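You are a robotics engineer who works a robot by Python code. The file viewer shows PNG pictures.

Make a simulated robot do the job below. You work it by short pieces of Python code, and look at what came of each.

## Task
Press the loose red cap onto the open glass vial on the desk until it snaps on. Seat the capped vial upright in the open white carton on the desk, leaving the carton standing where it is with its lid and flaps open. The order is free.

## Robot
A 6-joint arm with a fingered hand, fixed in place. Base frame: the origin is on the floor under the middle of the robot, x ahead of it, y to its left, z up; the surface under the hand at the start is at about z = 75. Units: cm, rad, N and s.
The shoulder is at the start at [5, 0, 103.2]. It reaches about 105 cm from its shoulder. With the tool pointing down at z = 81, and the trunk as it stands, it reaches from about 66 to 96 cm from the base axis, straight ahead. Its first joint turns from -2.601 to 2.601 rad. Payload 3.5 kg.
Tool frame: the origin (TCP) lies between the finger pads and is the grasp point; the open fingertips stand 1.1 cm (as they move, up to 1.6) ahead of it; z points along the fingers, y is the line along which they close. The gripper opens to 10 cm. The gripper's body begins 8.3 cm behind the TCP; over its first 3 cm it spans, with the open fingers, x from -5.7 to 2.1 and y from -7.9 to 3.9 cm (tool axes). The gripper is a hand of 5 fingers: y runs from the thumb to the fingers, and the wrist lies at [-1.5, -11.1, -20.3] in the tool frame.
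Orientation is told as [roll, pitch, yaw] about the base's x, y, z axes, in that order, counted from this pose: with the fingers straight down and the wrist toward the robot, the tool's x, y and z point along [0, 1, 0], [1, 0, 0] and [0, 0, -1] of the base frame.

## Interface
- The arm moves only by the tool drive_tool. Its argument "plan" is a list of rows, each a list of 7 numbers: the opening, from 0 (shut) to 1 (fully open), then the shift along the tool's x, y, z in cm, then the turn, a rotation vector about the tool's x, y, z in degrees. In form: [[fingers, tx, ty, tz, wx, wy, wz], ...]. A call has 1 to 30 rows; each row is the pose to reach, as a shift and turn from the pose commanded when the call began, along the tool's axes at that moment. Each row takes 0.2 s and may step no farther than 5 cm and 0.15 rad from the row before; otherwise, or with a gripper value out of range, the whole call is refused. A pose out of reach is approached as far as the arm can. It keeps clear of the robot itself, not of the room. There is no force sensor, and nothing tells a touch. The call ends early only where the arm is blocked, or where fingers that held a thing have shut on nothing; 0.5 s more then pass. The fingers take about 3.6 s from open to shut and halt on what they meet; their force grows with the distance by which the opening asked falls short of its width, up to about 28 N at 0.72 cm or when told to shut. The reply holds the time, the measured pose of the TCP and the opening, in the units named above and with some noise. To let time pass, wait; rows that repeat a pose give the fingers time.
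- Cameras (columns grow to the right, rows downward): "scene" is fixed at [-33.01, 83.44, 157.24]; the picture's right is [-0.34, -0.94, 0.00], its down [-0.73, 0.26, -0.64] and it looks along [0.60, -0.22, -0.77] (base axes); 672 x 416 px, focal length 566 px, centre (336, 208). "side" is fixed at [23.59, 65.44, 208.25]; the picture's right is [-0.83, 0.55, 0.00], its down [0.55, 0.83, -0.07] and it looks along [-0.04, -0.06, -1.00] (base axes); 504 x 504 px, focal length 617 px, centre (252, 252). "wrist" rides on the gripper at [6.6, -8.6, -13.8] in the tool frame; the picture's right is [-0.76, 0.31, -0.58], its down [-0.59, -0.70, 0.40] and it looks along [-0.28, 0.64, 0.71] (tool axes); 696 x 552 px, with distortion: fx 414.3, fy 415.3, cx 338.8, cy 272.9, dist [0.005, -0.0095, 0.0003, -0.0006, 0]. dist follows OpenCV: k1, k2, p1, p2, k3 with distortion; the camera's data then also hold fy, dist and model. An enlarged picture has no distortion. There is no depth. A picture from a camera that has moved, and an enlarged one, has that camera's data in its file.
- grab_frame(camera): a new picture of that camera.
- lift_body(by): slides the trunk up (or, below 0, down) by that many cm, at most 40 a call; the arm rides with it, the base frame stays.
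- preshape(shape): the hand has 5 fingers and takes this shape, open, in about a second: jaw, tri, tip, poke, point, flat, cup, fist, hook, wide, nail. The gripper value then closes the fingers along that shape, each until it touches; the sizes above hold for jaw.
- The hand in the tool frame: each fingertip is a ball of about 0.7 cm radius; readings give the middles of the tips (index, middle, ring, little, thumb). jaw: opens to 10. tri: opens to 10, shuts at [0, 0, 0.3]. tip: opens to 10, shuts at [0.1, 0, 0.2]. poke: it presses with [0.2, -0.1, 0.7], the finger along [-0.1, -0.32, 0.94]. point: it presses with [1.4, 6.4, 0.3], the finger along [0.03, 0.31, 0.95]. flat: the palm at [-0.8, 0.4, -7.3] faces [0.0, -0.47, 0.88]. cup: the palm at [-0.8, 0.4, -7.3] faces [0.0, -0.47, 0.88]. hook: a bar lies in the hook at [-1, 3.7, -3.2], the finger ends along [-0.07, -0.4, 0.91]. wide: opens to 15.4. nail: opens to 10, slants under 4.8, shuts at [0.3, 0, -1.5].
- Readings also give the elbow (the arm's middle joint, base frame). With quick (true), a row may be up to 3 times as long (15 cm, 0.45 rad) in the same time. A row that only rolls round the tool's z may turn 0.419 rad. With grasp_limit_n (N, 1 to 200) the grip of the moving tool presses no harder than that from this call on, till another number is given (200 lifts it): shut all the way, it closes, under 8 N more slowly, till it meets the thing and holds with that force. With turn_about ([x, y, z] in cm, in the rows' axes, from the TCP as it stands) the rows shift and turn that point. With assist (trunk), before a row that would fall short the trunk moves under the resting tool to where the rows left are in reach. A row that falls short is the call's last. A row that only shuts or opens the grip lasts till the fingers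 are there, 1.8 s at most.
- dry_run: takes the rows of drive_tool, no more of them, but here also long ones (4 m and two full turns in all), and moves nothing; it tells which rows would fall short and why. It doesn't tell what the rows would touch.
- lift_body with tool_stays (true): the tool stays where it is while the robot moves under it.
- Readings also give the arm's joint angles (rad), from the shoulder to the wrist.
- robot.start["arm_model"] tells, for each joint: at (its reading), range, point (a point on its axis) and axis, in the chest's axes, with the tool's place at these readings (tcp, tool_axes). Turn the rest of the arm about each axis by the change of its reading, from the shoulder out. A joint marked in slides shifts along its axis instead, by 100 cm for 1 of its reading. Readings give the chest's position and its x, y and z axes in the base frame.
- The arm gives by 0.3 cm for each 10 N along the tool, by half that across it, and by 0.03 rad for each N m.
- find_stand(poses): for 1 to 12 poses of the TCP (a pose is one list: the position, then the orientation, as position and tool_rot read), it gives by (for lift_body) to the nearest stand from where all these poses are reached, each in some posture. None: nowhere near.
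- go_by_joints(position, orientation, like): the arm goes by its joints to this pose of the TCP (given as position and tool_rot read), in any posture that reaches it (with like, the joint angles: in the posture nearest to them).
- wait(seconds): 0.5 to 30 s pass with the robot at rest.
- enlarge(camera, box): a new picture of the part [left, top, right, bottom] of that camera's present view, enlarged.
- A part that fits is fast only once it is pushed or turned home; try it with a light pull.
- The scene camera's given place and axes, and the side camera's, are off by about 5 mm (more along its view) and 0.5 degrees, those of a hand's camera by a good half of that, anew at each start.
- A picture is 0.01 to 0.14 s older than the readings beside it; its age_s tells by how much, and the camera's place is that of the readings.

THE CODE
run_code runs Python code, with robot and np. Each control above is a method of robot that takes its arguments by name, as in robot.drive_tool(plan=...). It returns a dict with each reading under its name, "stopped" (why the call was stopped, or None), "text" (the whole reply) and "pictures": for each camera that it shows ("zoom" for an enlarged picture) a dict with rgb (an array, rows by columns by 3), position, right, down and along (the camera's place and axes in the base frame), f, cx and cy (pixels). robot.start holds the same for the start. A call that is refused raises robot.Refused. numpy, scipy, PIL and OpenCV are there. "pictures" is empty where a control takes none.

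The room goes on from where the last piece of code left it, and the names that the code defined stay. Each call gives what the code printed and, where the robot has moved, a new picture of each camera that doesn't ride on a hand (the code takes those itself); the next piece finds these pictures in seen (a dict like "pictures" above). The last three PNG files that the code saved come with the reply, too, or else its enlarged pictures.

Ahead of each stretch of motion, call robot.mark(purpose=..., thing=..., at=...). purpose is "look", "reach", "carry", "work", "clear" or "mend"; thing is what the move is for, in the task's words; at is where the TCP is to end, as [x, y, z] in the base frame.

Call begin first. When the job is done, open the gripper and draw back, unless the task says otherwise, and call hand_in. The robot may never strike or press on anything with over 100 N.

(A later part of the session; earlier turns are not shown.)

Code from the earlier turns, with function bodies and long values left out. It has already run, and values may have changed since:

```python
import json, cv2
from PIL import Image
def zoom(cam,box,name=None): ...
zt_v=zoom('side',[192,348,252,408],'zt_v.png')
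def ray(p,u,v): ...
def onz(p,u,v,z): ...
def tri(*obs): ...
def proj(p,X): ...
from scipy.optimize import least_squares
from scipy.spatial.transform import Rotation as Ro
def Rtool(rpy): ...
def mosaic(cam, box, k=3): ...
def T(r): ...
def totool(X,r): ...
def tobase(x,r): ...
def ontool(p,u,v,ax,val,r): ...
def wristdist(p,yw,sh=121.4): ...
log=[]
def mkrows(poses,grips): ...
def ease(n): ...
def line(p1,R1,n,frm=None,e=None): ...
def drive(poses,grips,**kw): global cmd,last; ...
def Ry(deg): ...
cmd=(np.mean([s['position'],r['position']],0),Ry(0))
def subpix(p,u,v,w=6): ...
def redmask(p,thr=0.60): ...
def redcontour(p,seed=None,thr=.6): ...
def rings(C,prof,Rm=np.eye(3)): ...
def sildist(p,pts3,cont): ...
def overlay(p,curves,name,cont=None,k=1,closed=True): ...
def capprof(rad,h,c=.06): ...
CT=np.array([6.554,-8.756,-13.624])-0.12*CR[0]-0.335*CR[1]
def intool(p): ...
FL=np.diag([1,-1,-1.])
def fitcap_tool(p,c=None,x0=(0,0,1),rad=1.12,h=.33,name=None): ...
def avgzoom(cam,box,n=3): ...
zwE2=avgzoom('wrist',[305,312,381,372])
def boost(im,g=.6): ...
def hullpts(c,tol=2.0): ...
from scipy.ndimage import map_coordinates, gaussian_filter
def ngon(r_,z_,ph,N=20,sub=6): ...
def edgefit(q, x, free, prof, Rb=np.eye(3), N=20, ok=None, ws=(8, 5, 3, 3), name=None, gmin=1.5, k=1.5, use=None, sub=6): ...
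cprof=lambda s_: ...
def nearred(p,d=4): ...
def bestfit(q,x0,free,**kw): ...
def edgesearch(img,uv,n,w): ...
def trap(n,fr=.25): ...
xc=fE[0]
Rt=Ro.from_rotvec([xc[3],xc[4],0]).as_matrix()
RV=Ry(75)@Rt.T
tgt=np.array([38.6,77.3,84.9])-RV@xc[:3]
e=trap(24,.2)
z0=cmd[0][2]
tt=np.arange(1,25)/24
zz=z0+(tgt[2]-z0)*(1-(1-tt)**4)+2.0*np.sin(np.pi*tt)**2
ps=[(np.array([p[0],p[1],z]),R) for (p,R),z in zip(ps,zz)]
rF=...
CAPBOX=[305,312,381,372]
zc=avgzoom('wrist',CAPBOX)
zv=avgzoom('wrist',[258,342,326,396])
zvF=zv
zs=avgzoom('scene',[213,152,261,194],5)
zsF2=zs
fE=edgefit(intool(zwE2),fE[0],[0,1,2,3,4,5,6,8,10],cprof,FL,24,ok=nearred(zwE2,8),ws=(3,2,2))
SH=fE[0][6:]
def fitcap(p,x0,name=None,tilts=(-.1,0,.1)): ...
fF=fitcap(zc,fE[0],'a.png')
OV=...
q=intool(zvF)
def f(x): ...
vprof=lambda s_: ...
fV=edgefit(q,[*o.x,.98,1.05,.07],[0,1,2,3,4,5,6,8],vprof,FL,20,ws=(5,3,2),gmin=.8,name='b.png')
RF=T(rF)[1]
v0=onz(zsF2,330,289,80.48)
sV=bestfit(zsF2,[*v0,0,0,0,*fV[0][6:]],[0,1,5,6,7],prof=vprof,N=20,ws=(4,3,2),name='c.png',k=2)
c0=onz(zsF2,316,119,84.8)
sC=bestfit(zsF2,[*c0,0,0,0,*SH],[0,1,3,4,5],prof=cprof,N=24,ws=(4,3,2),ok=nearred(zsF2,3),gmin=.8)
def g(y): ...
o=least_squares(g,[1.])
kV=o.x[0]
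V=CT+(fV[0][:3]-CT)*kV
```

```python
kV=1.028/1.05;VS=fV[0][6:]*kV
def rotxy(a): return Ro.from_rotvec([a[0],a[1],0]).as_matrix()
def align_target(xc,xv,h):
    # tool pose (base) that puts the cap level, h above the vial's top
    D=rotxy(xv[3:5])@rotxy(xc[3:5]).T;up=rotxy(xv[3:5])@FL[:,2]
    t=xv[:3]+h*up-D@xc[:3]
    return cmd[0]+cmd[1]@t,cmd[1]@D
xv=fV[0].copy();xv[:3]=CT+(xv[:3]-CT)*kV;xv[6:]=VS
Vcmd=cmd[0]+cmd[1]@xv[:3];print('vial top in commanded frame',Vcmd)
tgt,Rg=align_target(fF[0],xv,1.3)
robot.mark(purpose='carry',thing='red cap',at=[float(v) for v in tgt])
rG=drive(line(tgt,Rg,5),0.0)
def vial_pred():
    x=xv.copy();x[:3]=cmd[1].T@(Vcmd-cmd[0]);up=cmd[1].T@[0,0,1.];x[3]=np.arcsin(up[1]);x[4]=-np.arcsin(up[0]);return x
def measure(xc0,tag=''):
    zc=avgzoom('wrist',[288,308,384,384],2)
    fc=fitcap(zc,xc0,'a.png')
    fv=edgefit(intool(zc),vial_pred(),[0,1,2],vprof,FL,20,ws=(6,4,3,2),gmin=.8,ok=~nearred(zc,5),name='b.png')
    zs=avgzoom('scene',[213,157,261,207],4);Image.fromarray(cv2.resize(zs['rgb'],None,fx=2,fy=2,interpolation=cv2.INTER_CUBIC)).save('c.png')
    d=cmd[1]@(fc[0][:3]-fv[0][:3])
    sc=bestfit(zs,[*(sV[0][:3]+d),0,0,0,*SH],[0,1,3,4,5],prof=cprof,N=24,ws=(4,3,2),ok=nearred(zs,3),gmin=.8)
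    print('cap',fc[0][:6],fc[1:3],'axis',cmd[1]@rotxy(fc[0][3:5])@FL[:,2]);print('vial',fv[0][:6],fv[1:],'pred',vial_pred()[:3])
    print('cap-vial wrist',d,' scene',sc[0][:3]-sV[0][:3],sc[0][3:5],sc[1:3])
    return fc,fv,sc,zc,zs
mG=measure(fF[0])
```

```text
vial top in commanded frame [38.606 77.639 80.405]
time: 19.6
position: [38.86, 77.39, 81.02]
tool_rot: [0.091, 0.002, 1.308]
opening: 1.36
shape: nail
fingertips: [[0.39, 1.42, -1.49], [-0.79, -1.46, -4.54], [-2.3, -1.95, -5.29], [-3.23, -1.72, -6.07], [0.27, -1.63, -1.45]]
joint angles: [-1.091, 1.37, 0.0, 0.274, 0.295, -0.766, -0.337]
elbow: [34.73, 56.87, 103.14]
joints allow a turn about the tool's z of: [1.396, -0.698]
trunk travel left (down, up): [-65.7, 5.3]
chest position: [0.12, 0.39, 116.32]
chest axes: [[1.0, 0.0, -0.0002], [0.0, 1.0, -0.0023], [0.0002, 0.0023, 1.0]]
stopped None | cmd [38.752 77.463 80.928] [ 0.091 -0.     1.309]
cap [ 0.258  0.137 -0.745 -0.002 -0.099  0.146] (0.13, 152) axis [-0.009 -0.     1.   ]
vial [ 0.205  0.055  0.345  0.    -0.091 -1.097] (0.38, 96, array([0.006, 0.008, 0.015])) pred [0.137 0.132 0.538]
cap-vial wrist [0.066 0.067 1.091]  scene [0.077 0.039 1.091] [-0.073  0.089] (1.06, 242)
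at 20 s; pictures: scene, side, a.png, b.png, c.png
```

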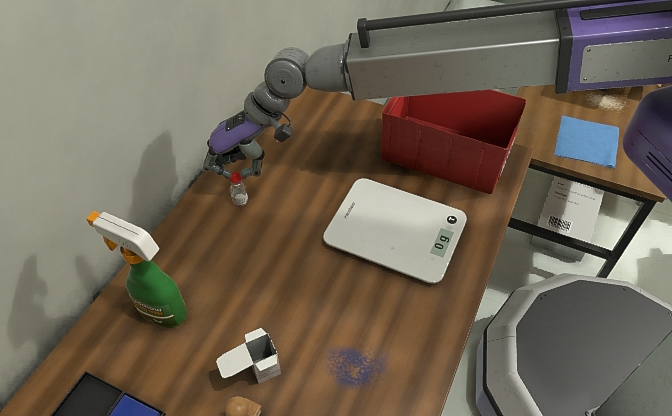

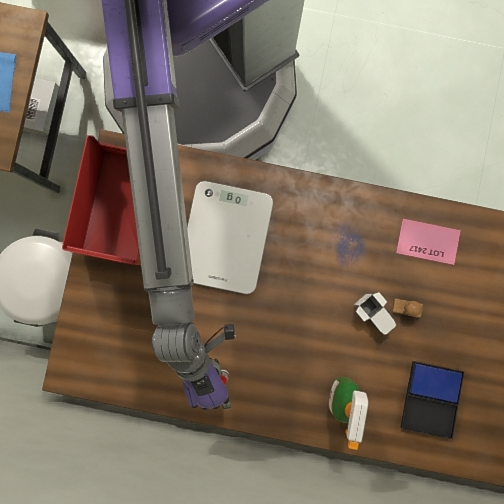

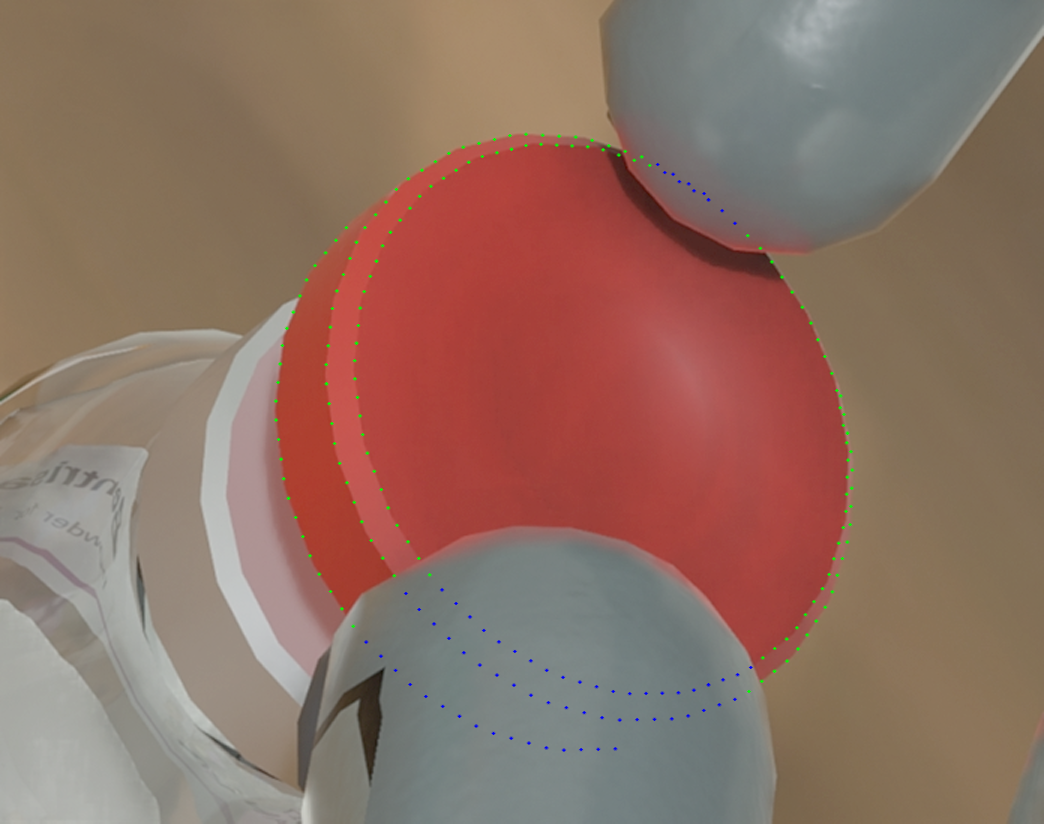

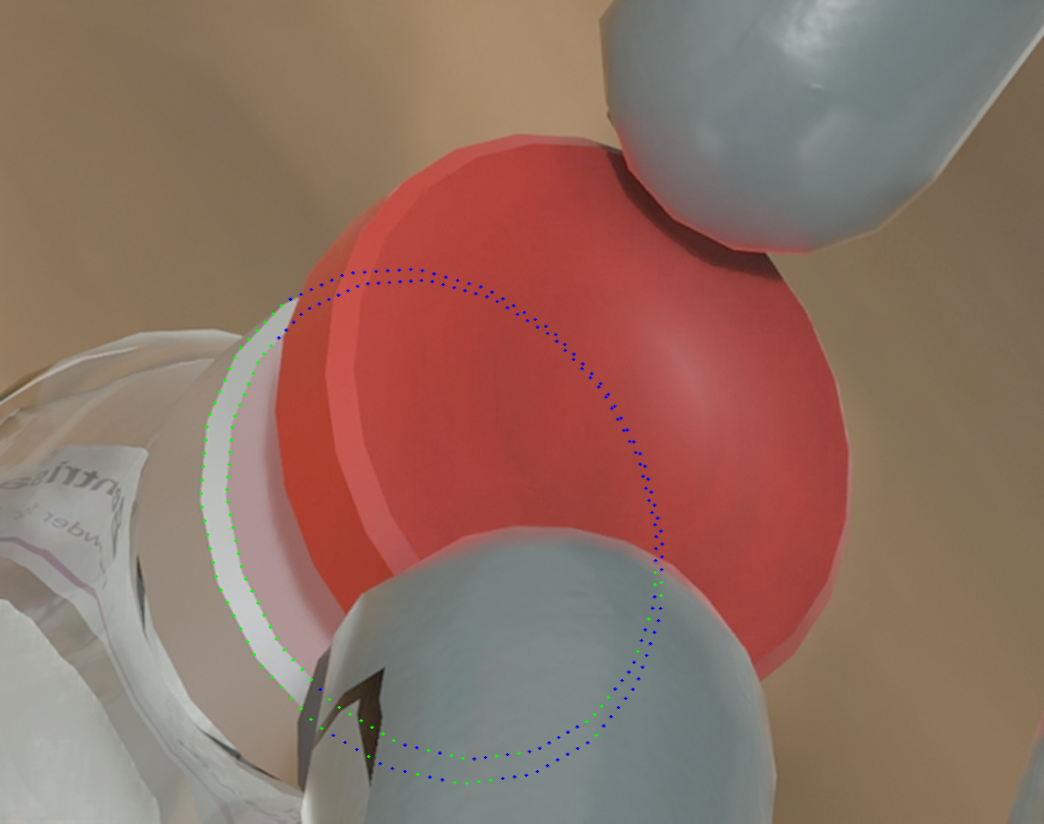

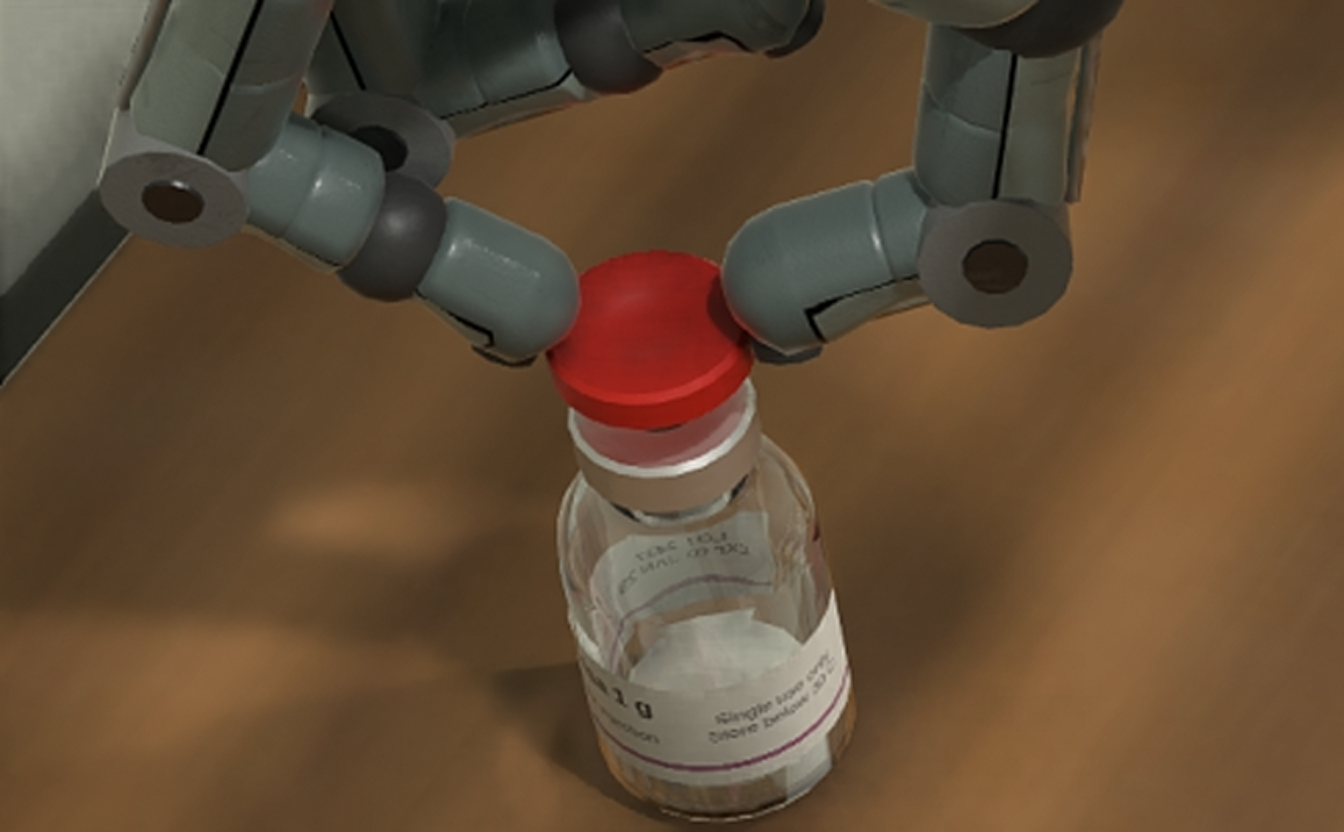

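```python
def scenecap(zs,z,name=None):
    c=hullpts(redcontour(zs),2)
    o=least_squares(lambda x:sildist(zs,np.vstack(rings([x[0],x[1],z],[(a*.995,b) for a,b in cprof(SH)],rotxy(x[2:]))),c)+.3,[*sV[0][:2],0,0],loss='soft_l1')
    return bestfit(zs,[o.x[0],o.x[1],z,o.x[2],o.x[3],0,*SH],[0,1,3,4,5],prof=cprof,N=24,ws=(3,2,2),ok=nearred(zs,3),gmin=.8,name=name,k=2)
fc,fv,sc,zc,zs=mG
sc=scenecap(zs,sV[0][2]+1.3);print(sc[0][:3]-sV[0][:3],sc[0][3:5],sc[1:3])
ok=~nearred(zc,5);ok[:,198:]=False
for dz in (-.2,-.1,0,.1):
    x=vial_pred();x[:3]=CT+(fv[0][:3]-CT)*(x[2]+dz-CT[2])/(fv[0][2]-CT[2])
    f2=edgefit(intool(zc),x,[0,1,5],vprof,FL,20,ws=(5,3,2),gmin=.8,ok=ok)
    d=cmd[1]@(fc[0][:3]-f2[0][:3]);print(dz,f2[1:3],d,proj(zs,sV[0][:3]+d)-proj(zs,sc[0][:3]))
```

```text
[ 0.006 -0.013  1.3  ] [-0.003 -0.003] (0.16, 248)
-0.2 (0.22, 62) [0.069 0.07  1.083] [-3.07  5.71]
-0.1 (0.14, 63) [0.025 0.022 1.186] [-1.088  3.365]
0 (0.06, 62) [-0.02  -0.026  1.29 ] [0.906 1.007]
0.1 (0.07, 63) [-0.064 -0.074  1.393] [ 2.888 -1.352]
at 20 s; pictures: none, as the robot has not moved
```

```python
tgt=cmd[0]+[0.01,0.02,-1.05]
robot.mark(purpose='carry',thing='red cap',at=[float(v) for v in tgt])
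rH=drive(line(tgt,cmd[1],4),0.0)
def measure(xc0):
    zc=avgzoom('wrist',[288,308,384,384],2)
    fc=fitcap(zc,xc0,'a.png')
    zs=avgzoom('scene',[213,157,261,207],4);Image.fromarray(cv2.resize(zs['rgb'],None,fx=2,fy=2,interpolation=cv2.INTER_CUBIC)).save('c.png')
    print('cap',fc[0][:6],fc[1:3],'axis',cmd[1]@rotxy(fc[0][3:5])@FL[:,2])
    sc=scenecap(zs,sV[0][2]+.34);print('scene (if 0.34 high)',sc[0][:3]-sV[0][:3],sc[0][3:5],sc[1:3])
    return fc,sc,zc,zs
mH=measure(fc[0])
```

```text
time: 20.9
position: [38.86, 77.37, 80.16]
tool_rot: [0.092, 0.0, 1.306]
opening: 1.36
shape: nail
fingertips: [[0.34, 1.4, -1.38], [-0.75, -1.47, -4.55], [-2.3, -1.97, -5.25], [-3.27, -1.68, -5.91], [0.2, -1.61, -1.53]]
joint angles: [-1.091, 1.358, 0.0, 0.278, 0.298, -0.754, -0.34]
elbow: [34.67, 56.77, 102.5]
joints allow a turn about the tool's z of: [1.396, -0.698]
trunk travel left (down, up): [-65.7, 5.3]
chest position: [0.11, 0.35, 116.33]
chest axes: [[1.0, 0.0, -0.0001], [0.0, 1.0, -0.002], [0.0001, 0.002, 1.0]]
stopped None | cmd [38.762 77.483 79.878] [ 0.091 -0.     1.309]
cap [ 0.241  0.226 -0.763  0.05  -0.111 -0.059] (0.11, 147) axis [-0.006  0.053  0.999]
scene (if 0.34 high) [0.148 0.122 0.34 ] [-0.053 -0.003] (0.13, 259)
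at 21 s; pictures: scene, side, a.png, c.png
```

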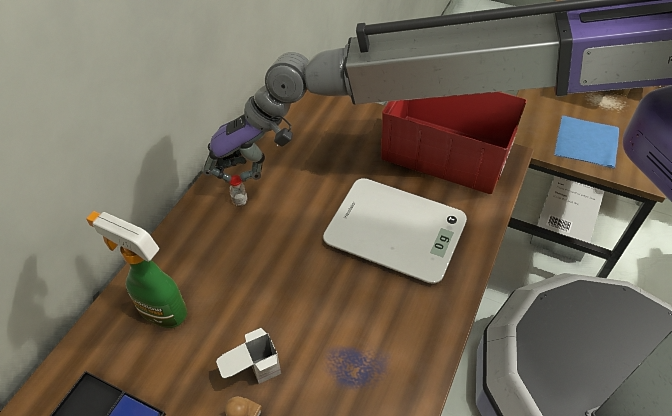

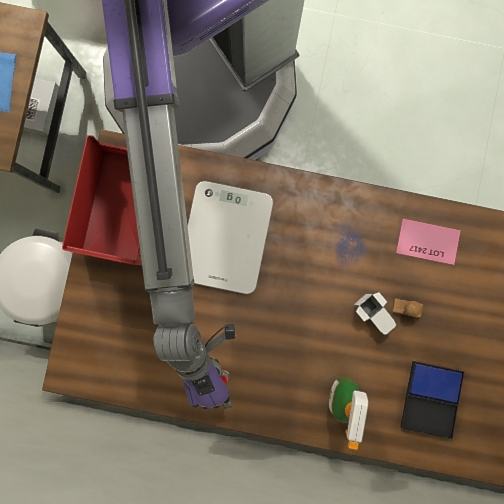

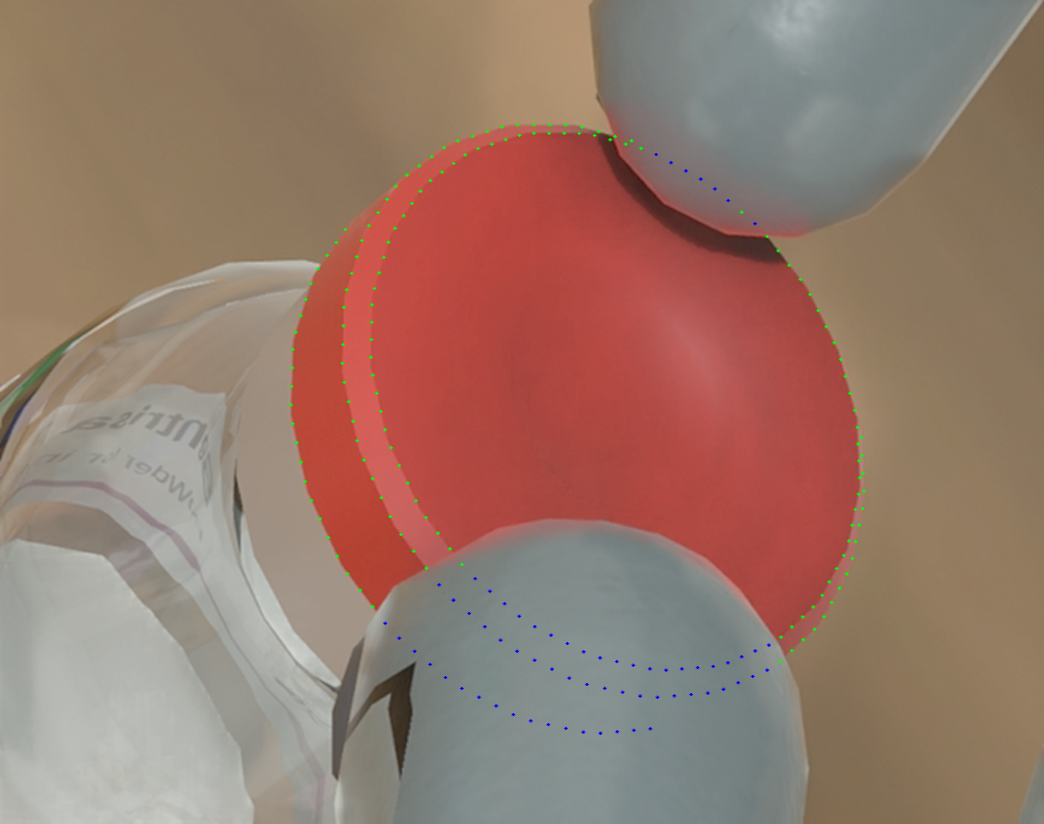

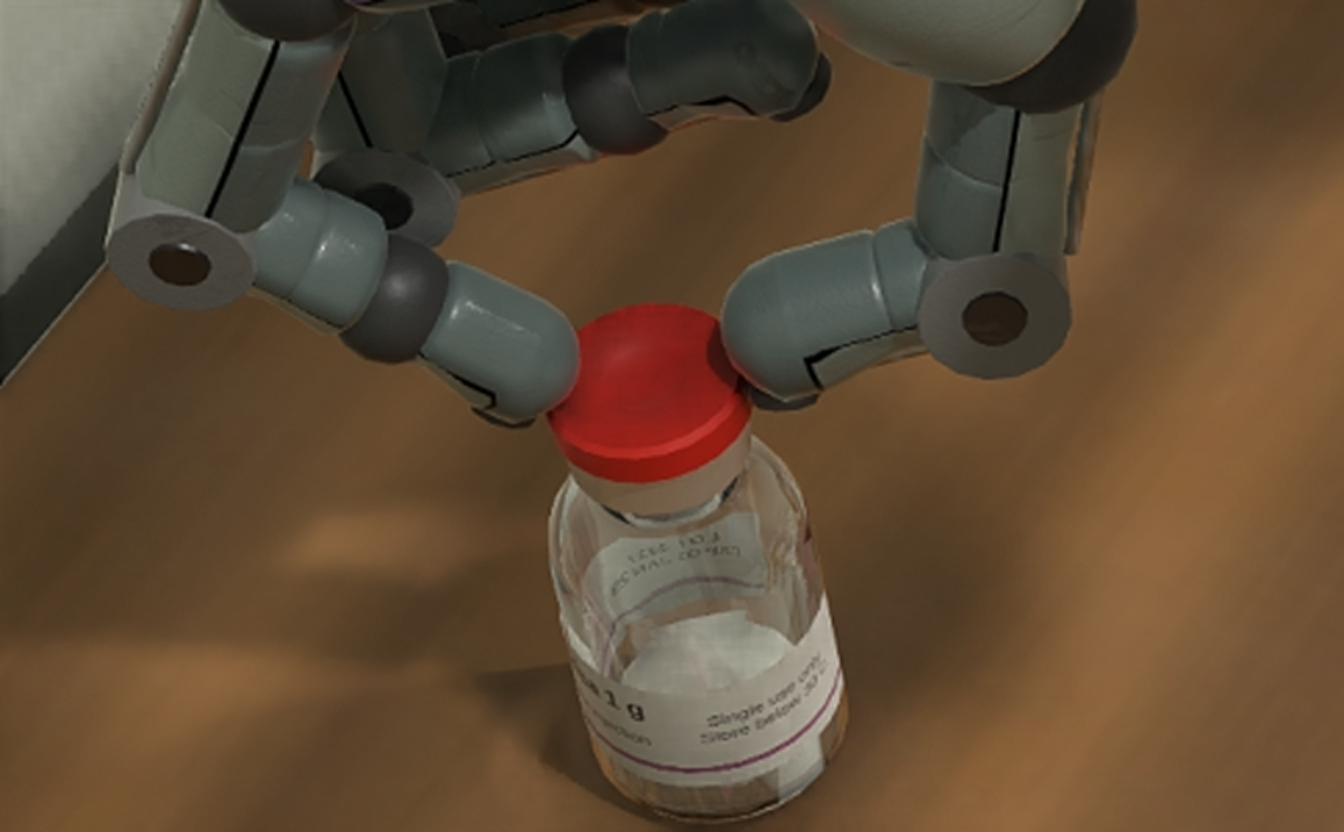

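```python
def shift(a,b,box):
    l,t,r,bb=box;g=lambda p:cv2.GaussianBlur(cv2.cvtColor(p['rgb'],cv2.COLOR_RGB2GRAY).astype(np.float32),(0,0),1)
    m=cv2.matchTemplate(g(b),g(a)[t:bb,l:r],cv2.TM_CCOEFF_NORMED);v,u=np.unravel_index(m.argmax(),m.shape)
    pk=lambda a,b,c:.5*(a-c)/(a-2*b+c)
    try: return np.array([u+pk(*m[v,u-1:u+2])-l,v+pk(*m[v-1:v+2,u])-t]),round(float(m.max()),2)
    except Exception: return np.array([u-l,v-t]),0
zsG,zsH=mG[4],mH[3]
for nm,bx in dict(neck=(300,245,375,268),label=(310,365,410,395),bottom=(310,395,400,414),midtip=(340,3,415,35),midPIP=(185,55,230,92)).items(): print(nm,shift(zsG,zsH,bx))
print('px per cm', [proj(zsG,sV[0][:3]+e_)-proj(zsG,sV[0][:3]) for e_ in np.eye(3)])
vprof3=lambda s_:[(s_[0],0),(s_[1],-s_[2]),(s_[1],-s_[3])]
zcG,zcH=mG[3],mH[2]
xG=np.array([*(mG[0][0][:3]-log[-2][0][1].T@[-.01,-.02,1.3]),0,-.091,-1.097,*VS,.72])
ok=~nearred(zcG,5);ok[:,198:]=False;ok[:365]=False
for h0 in (.6,.66,.72):
    xG[9]=h0;f3=edgefit(intool(zcG),xG,[9],vprof3,FL,20,ws=(6,4,2),gmin=.8,ok=ok,use=[2],name='a.png');print(f3[0][9],f3[1:3])
Image.fromarray(np.hstack([cv2.resize(p['rgb'][100:416,230:470],None,fx=3,fy=3,interpolation=cv2.INTER_CUBIC) for p in (zsG,zsH)])).save('b.png')
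zt=zoom('side',[204,360,240,396],'c.png')
```

```text
neck (array([-4.616,  1.099]), 0.97)
label (array([-4.223,  0.822]), 0.99)
bottom (array([-3.951,  0.709]), 0.93)
midtip (array([ 3.259, 32.027]), 0.97)
midPIP (array([ 1.358, 29.348]), 0.95)
px per cm [array([-10.667, -31.585]), array([-44.652,  11.537]), array([ -6.23, -30.85])]
0.6048572754157617 (0.13, 22)
0.6322055648501321 (2.27, 23)
0.6814980953201799 (0.81, 22)
at 21 s; pictures: a.png, b.png, c.png
```

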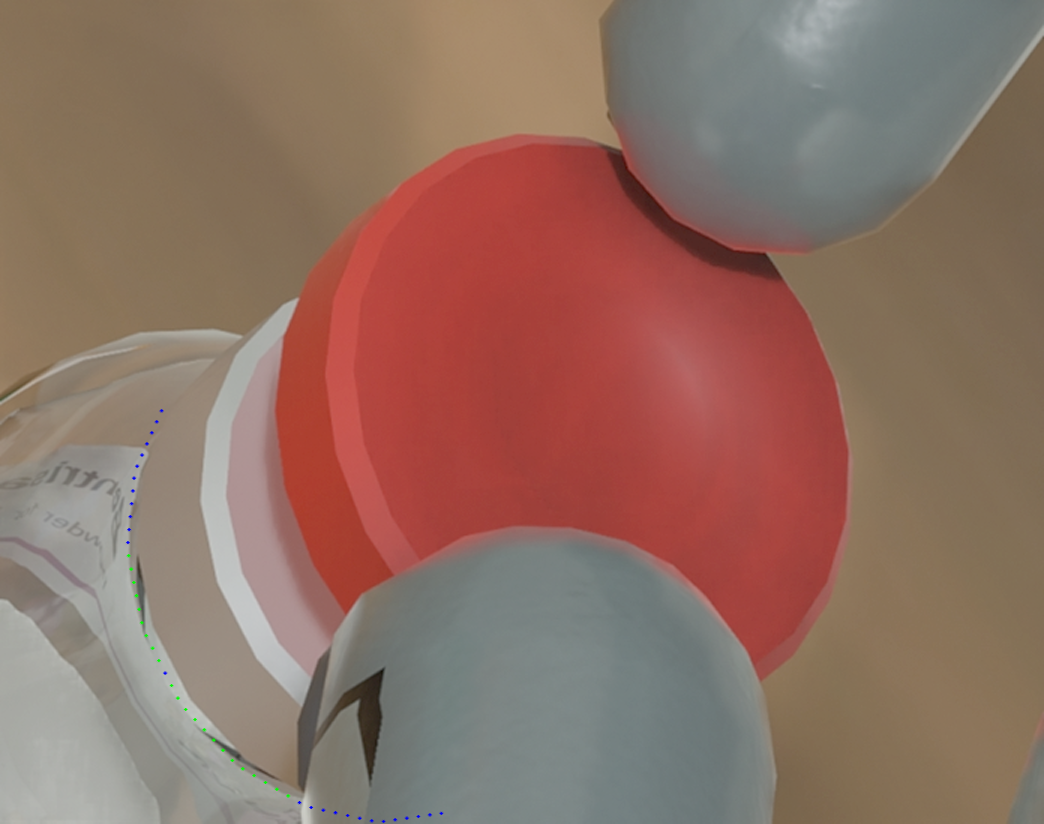

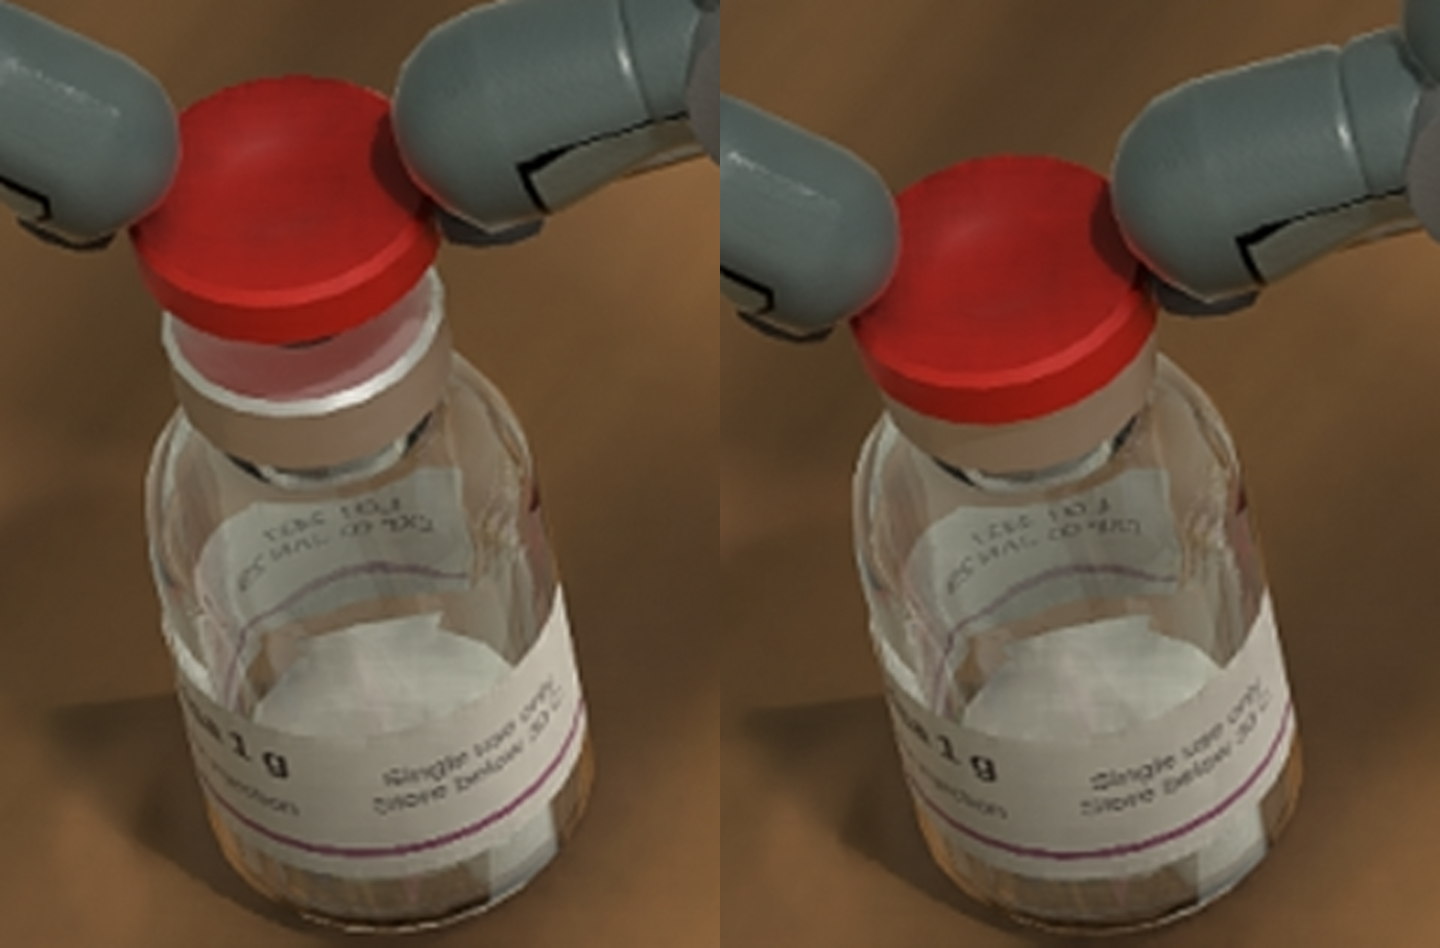

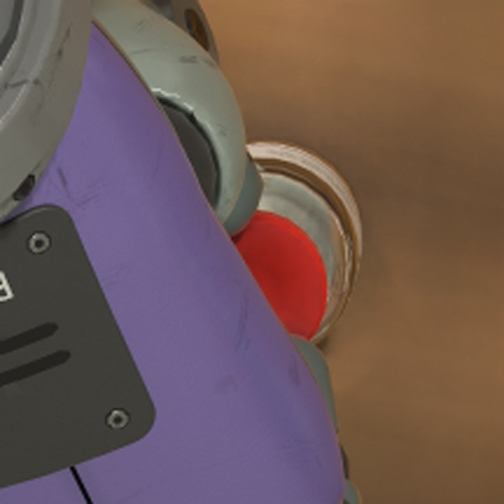

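```python
def seat(m,zsref=None):
    fc,sc,zc,zs=m
    sh_,cc=shift(zsG,zs,(300,250,375,268));J=np.array([proj(zsG,sV[0][:3]+e_)-proj(zsG,sV[0][:3]) for e_ in np.eye(3)]).T
    dv=np.r_[np.linalg.solve(J[:,:2],sh_),0];sb,cb=shift(zsG,zs,(310,365,410,395))
    print('vial neck moved',dv[:2],cc,'label moved',np.linalg.solve(J[:,:2],sb),cb)
    oc,dc=ray(zs,*proj(zs,sc[0][:3]));ok=~nearred(zc,5);ok[:,218:]=False
    for h in (.25,.34,.42,.5):
        d=oc+dc*(sV[0][2]+h-oc[2])/dc[2]-sV[0][:3]-dv
        x=np.array([*(fc[0][:3]-cmd[1].T@d),*vial_pred()[3:5],-1.097,*VS,.605])
        f3=edgefit(intool(zc),x,[0,1],vprof3,FL,20,ws=(5,4,2),gmin=.8,ok=ok,use=[2],name='b.png' if h==.42 else None,sub=12)
        print(h,'scene',d,'wrist',cmd[1]@(fc[0][:3]-f3[0][:3]),f3[1:3])
seat(mH)
# overhead: cap against the vial's earlier top
tV=bestfit(zt_v,[*onz(zt_v,249,269,80.48),0,0,0,*VS],[0,1,5],prof=vprof,N=20,ws=(3,2));print(tV[0][:3],tV[1:3])
def topcap(zt,h=.4):
    c=redcontour(zt);c=c[(c[:,0]-236)>(c[:,1]-236)*.66+7]
    o=least_squares(lambda x:sildist(zt,np.vstack(rings([x[0],x[1],80.48+h],[(a*.995,b) for a,b in cprof(SH)])),c)+.4,tV[0][:2],loss='soft_l1');return o.x-tV[0][:2],np.std(o.fun)
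print(topcap(zt))
```

```text
vial neck moved [0.003 0.103] 0.97 label moved [0.008 0.093] 0.99
0.25 scene [0.241 0.012 0.25 ] wrist [ 0.239 -0.001  0.25 ] (0.85, 36)
0.34 scene [0.157 0.02  0.34 ] wrist [0.152 0.013 0.34 ] (0.66, 39)
0.42 scene [0.082 0.027 0.42 ] wrist [0.063 0.042 0.422] (0.71, 47)
0.5 scene [0.006 0.034 0.5  ] wrist [0.008 0.029 0.5  ] (0.41, 61)
[38.519 76.723 80.48 ] (0.33, 240)
(array([0.043, 0.131]), np.float64(4.0196618415536856))
at 21 s; pictures: b.png
```

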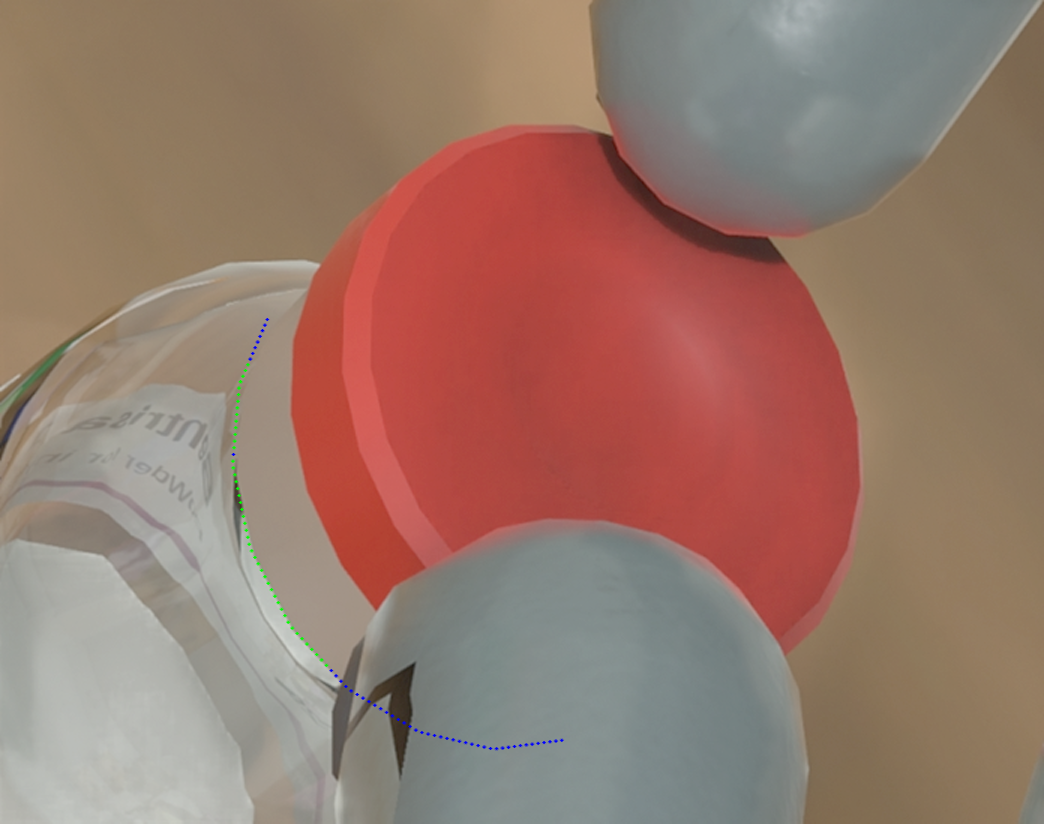

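```python
def about(c_tool,rv_base,shift_base):
    C=cmd[0]+cmd[1]@c_tool;R=Ro.from_rotvec(rv_base).as_matrix()@cmd[1]
    return C+np.array(shift_base)-R@c_tool,R
tgt,Rg=about(mH[0][0][:3],[0.08,0.005,0],[0,-0.1,-0.3])
robot.mark(purpose='work',thing='red cap',at=[float(v) for v in tgt])
rI=drive(line(tgt,Rg,4),0.0)
mI=measure(mH[0][0])
def moved(zs):
    J=np.array([proj(zsG,sV[0][:3]+e_)-proj(zsG,sV[0][:3]) for e_ in np.eye(3)]).T
    for nm,bx in dict(neck=(300,250,375,268),label=(310,365,410,395)).items():
        sh_,cc=shift(zsG,zs,bx);print(nm,sh_,np.linalg.solve(J[:,:2],sh_),cc)
moved(mI[3])
zt=zoom('side',[204,360,240,396],'b.png')
```

```text
time: 22.0
position: [38.88, 77.45, 80.16]
tool_rot: [0.115, -0.07, 1.309]
opening: 1.58
shape: nail
fingertips: [[0.37, 1.53, -1.5], [-0.79, -1.45, -4.54], [-2.34, -1.81, -5.26], [-3.22, -1.83, -5.99], [0.17, -1.44, -1.48]]
joint angles: [-1.08, 1.34, 0.0, 0.267, 0.386, -0.684, -0.41]
elbow: [34.89, 55.63, 101.45]
joints allow a turn about the tool's z of: [1.571, -0.873]
trunk travel left (down, up): [-65.7, 5.3]
chest position: [0.0, 0.25, 116.36]
chest axes: [[1.0, 0.0001, 0.0002], [-0.0001, 1.0, -0.0016], [-0.0002, 0.0016, 1.0]]
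stopped None | cmd [38.758 77.446 79.559] [ 0.117 -0.076  1.308]
cap [ 0.255  0.288 -0.851  0.071 -0.113 -0.038] (0.11, 149) axis [ 0.002 -0.006  1.   ]
scene (if 0.34 high) [0.147 0.068 0.34 ] [-0.006  0.   ] (0.12, 268)
neck [-2.971  0.62 ] [0.004 0.066] 0.97
label [-3.819  0.817] [0.005 0.084] 0.96
at 22 s; pictures: scene, side, a.png, c.png, b.png
```

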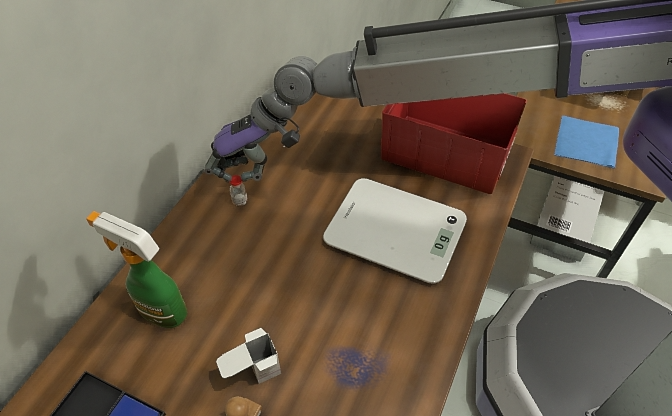

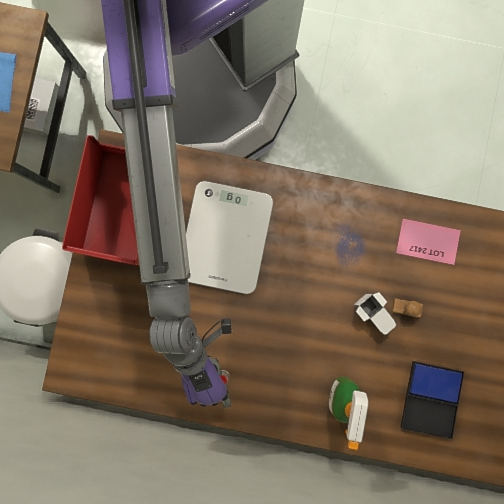

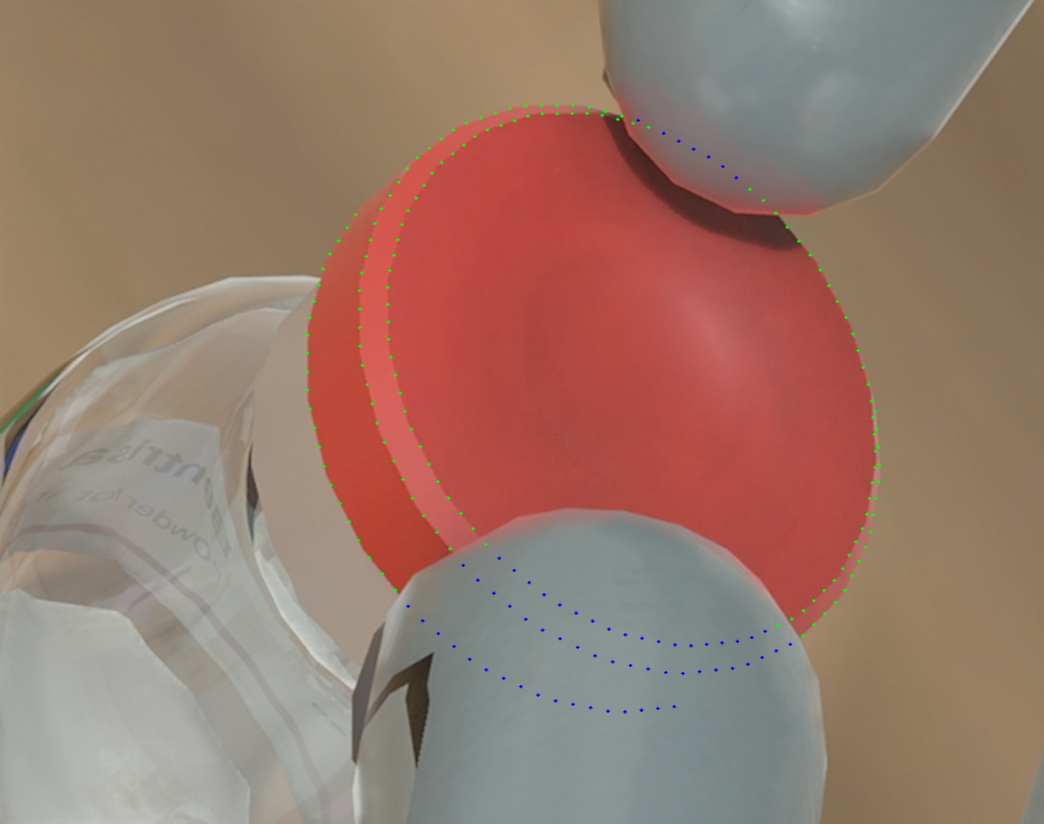

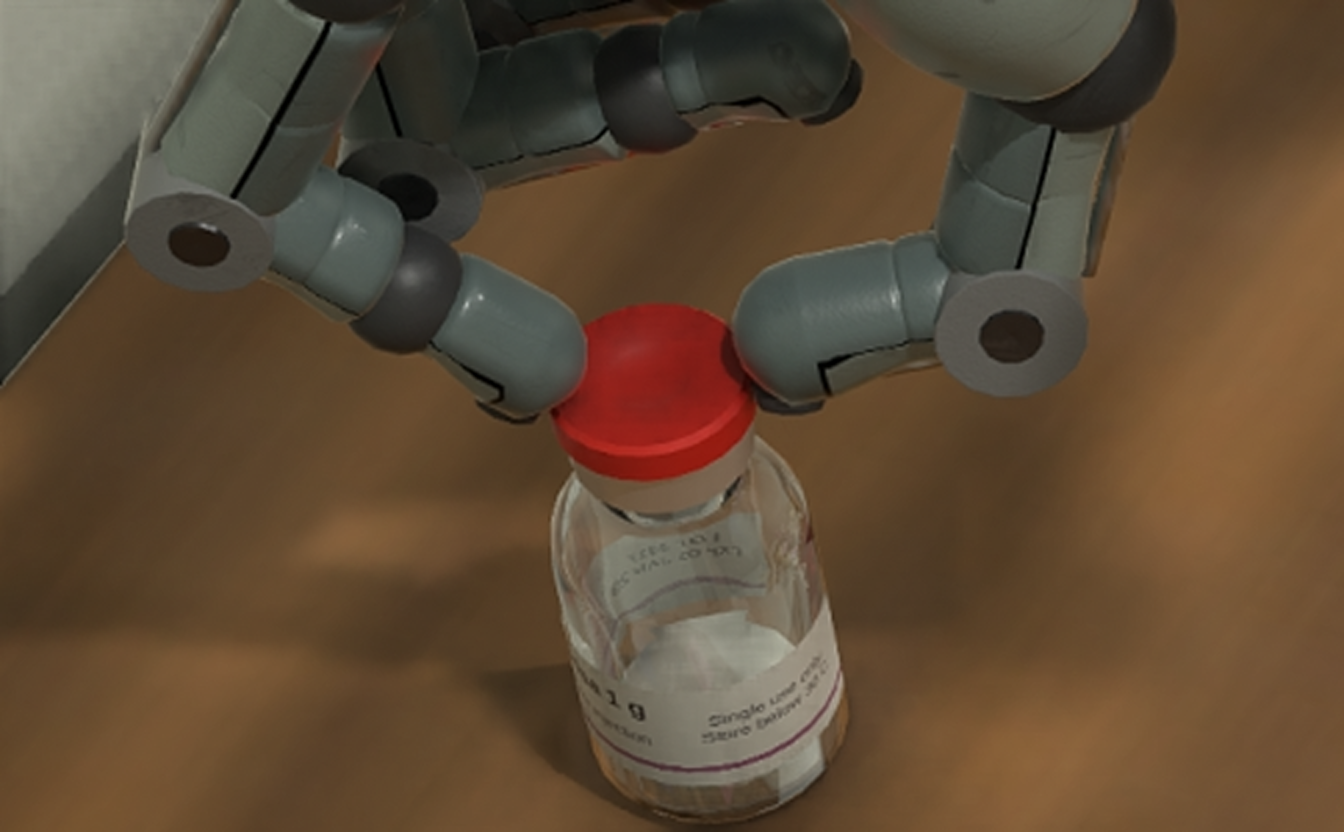

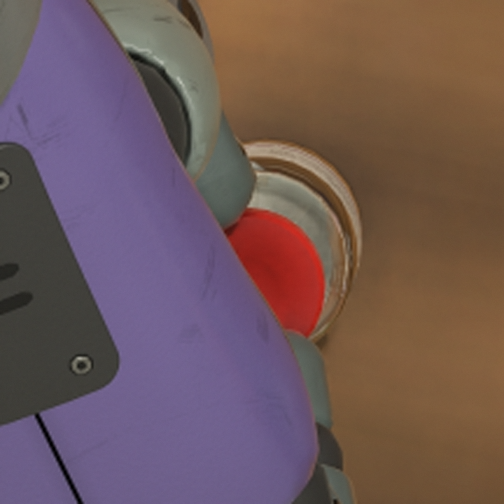

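```python
def topcap(zt,h=.45):
    c=redcontour(zt);c0=proj(zt,tV[0][:3]+[0,.08,h]);d=c-c0;a=np.degrees(np.arctan2(d[:,1],d[:,0]));c=c[(a>-75)&(a<15)&(np.hypot(*d.T)>60)]
    o=least_squares(lambda x:sildist(zt,np.vstack(rings([x[0],x[1],80.48+h],[(a*.995,b) for a,b in cprof(SH)])),c)+.4,tV[0][:2],loss='soft_l1');return o.x-tV[0][:2],np.std(o.fun)
print('overhead',topcap(zt))
tgt,Rg=about(mI[0][0][:3],[0.01,0.0,0],[0,-0.04,-0.4])
robot.mark(purpose='work',thing='red cap',at=[float(v) for v in tgt])
rJ=drive(line(tgt,Rg,4),0.0)
mJ=measure(mI[0][0]);moved(mJ[3])
zt=zoom('side',[204,360,240,396],'b.png');print('overhead',topcap(zt))
```

```text
overhead (array([0.055, 0.073]), np.float64(0.3210416697487399))
time: 23.2
position: [38.81, 77.37, 79.86]
tool_rot: [0.12, -0.091, 1.309]
opening: 1.68
shape: nail
fingertips: [[0.32, 1.43, -1.6], [-0.81, -1.61, -4.75], [-2.34, -1.81, -5.26], [-3.22, -1.83, -5.99], [0.21, -1.56, -1.67]]
joint angles: [-1.077, 1.333, 0.0, 0.265, 0.412, -0.663, -0.435]
elbow: [34.94, 54.81, 101.33]
joints allow a turn about the tool's z of: [1.571, -0.873]
trunk travel left (down, up): [-65.7, 5.3]
chest position: [-0.02, 0.21, 116.36]
chest axes: [[1.0, 0.0001, 0.0004], [-0.0001, 1.0, -0.0013], [-0.0004, 0.0013, 1.0]]
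stopped None | cmd [38.758 77.415 79.156] [ 0.119 -0.086  1.308]
cap [ 0.256  0.31  -0.97   0.113 -0.114  0.169] (0.1, 148) axis [0.011 0.025 1.   ]
scene (if 0.34 high) [0.065 0.081 0.34 ] [-0.023  0.015] (0.13, 265)
neck [-3.097 -0.068] [0.025 0.063] 0.96
label [-3.039  0.302] [0.014 0.065] 0.94
overhead (array([0.054, 0.062]), np.float64(0.34705152949082474))
at 23 s; pictures: scene, side, a.png, c.png, b.png
```

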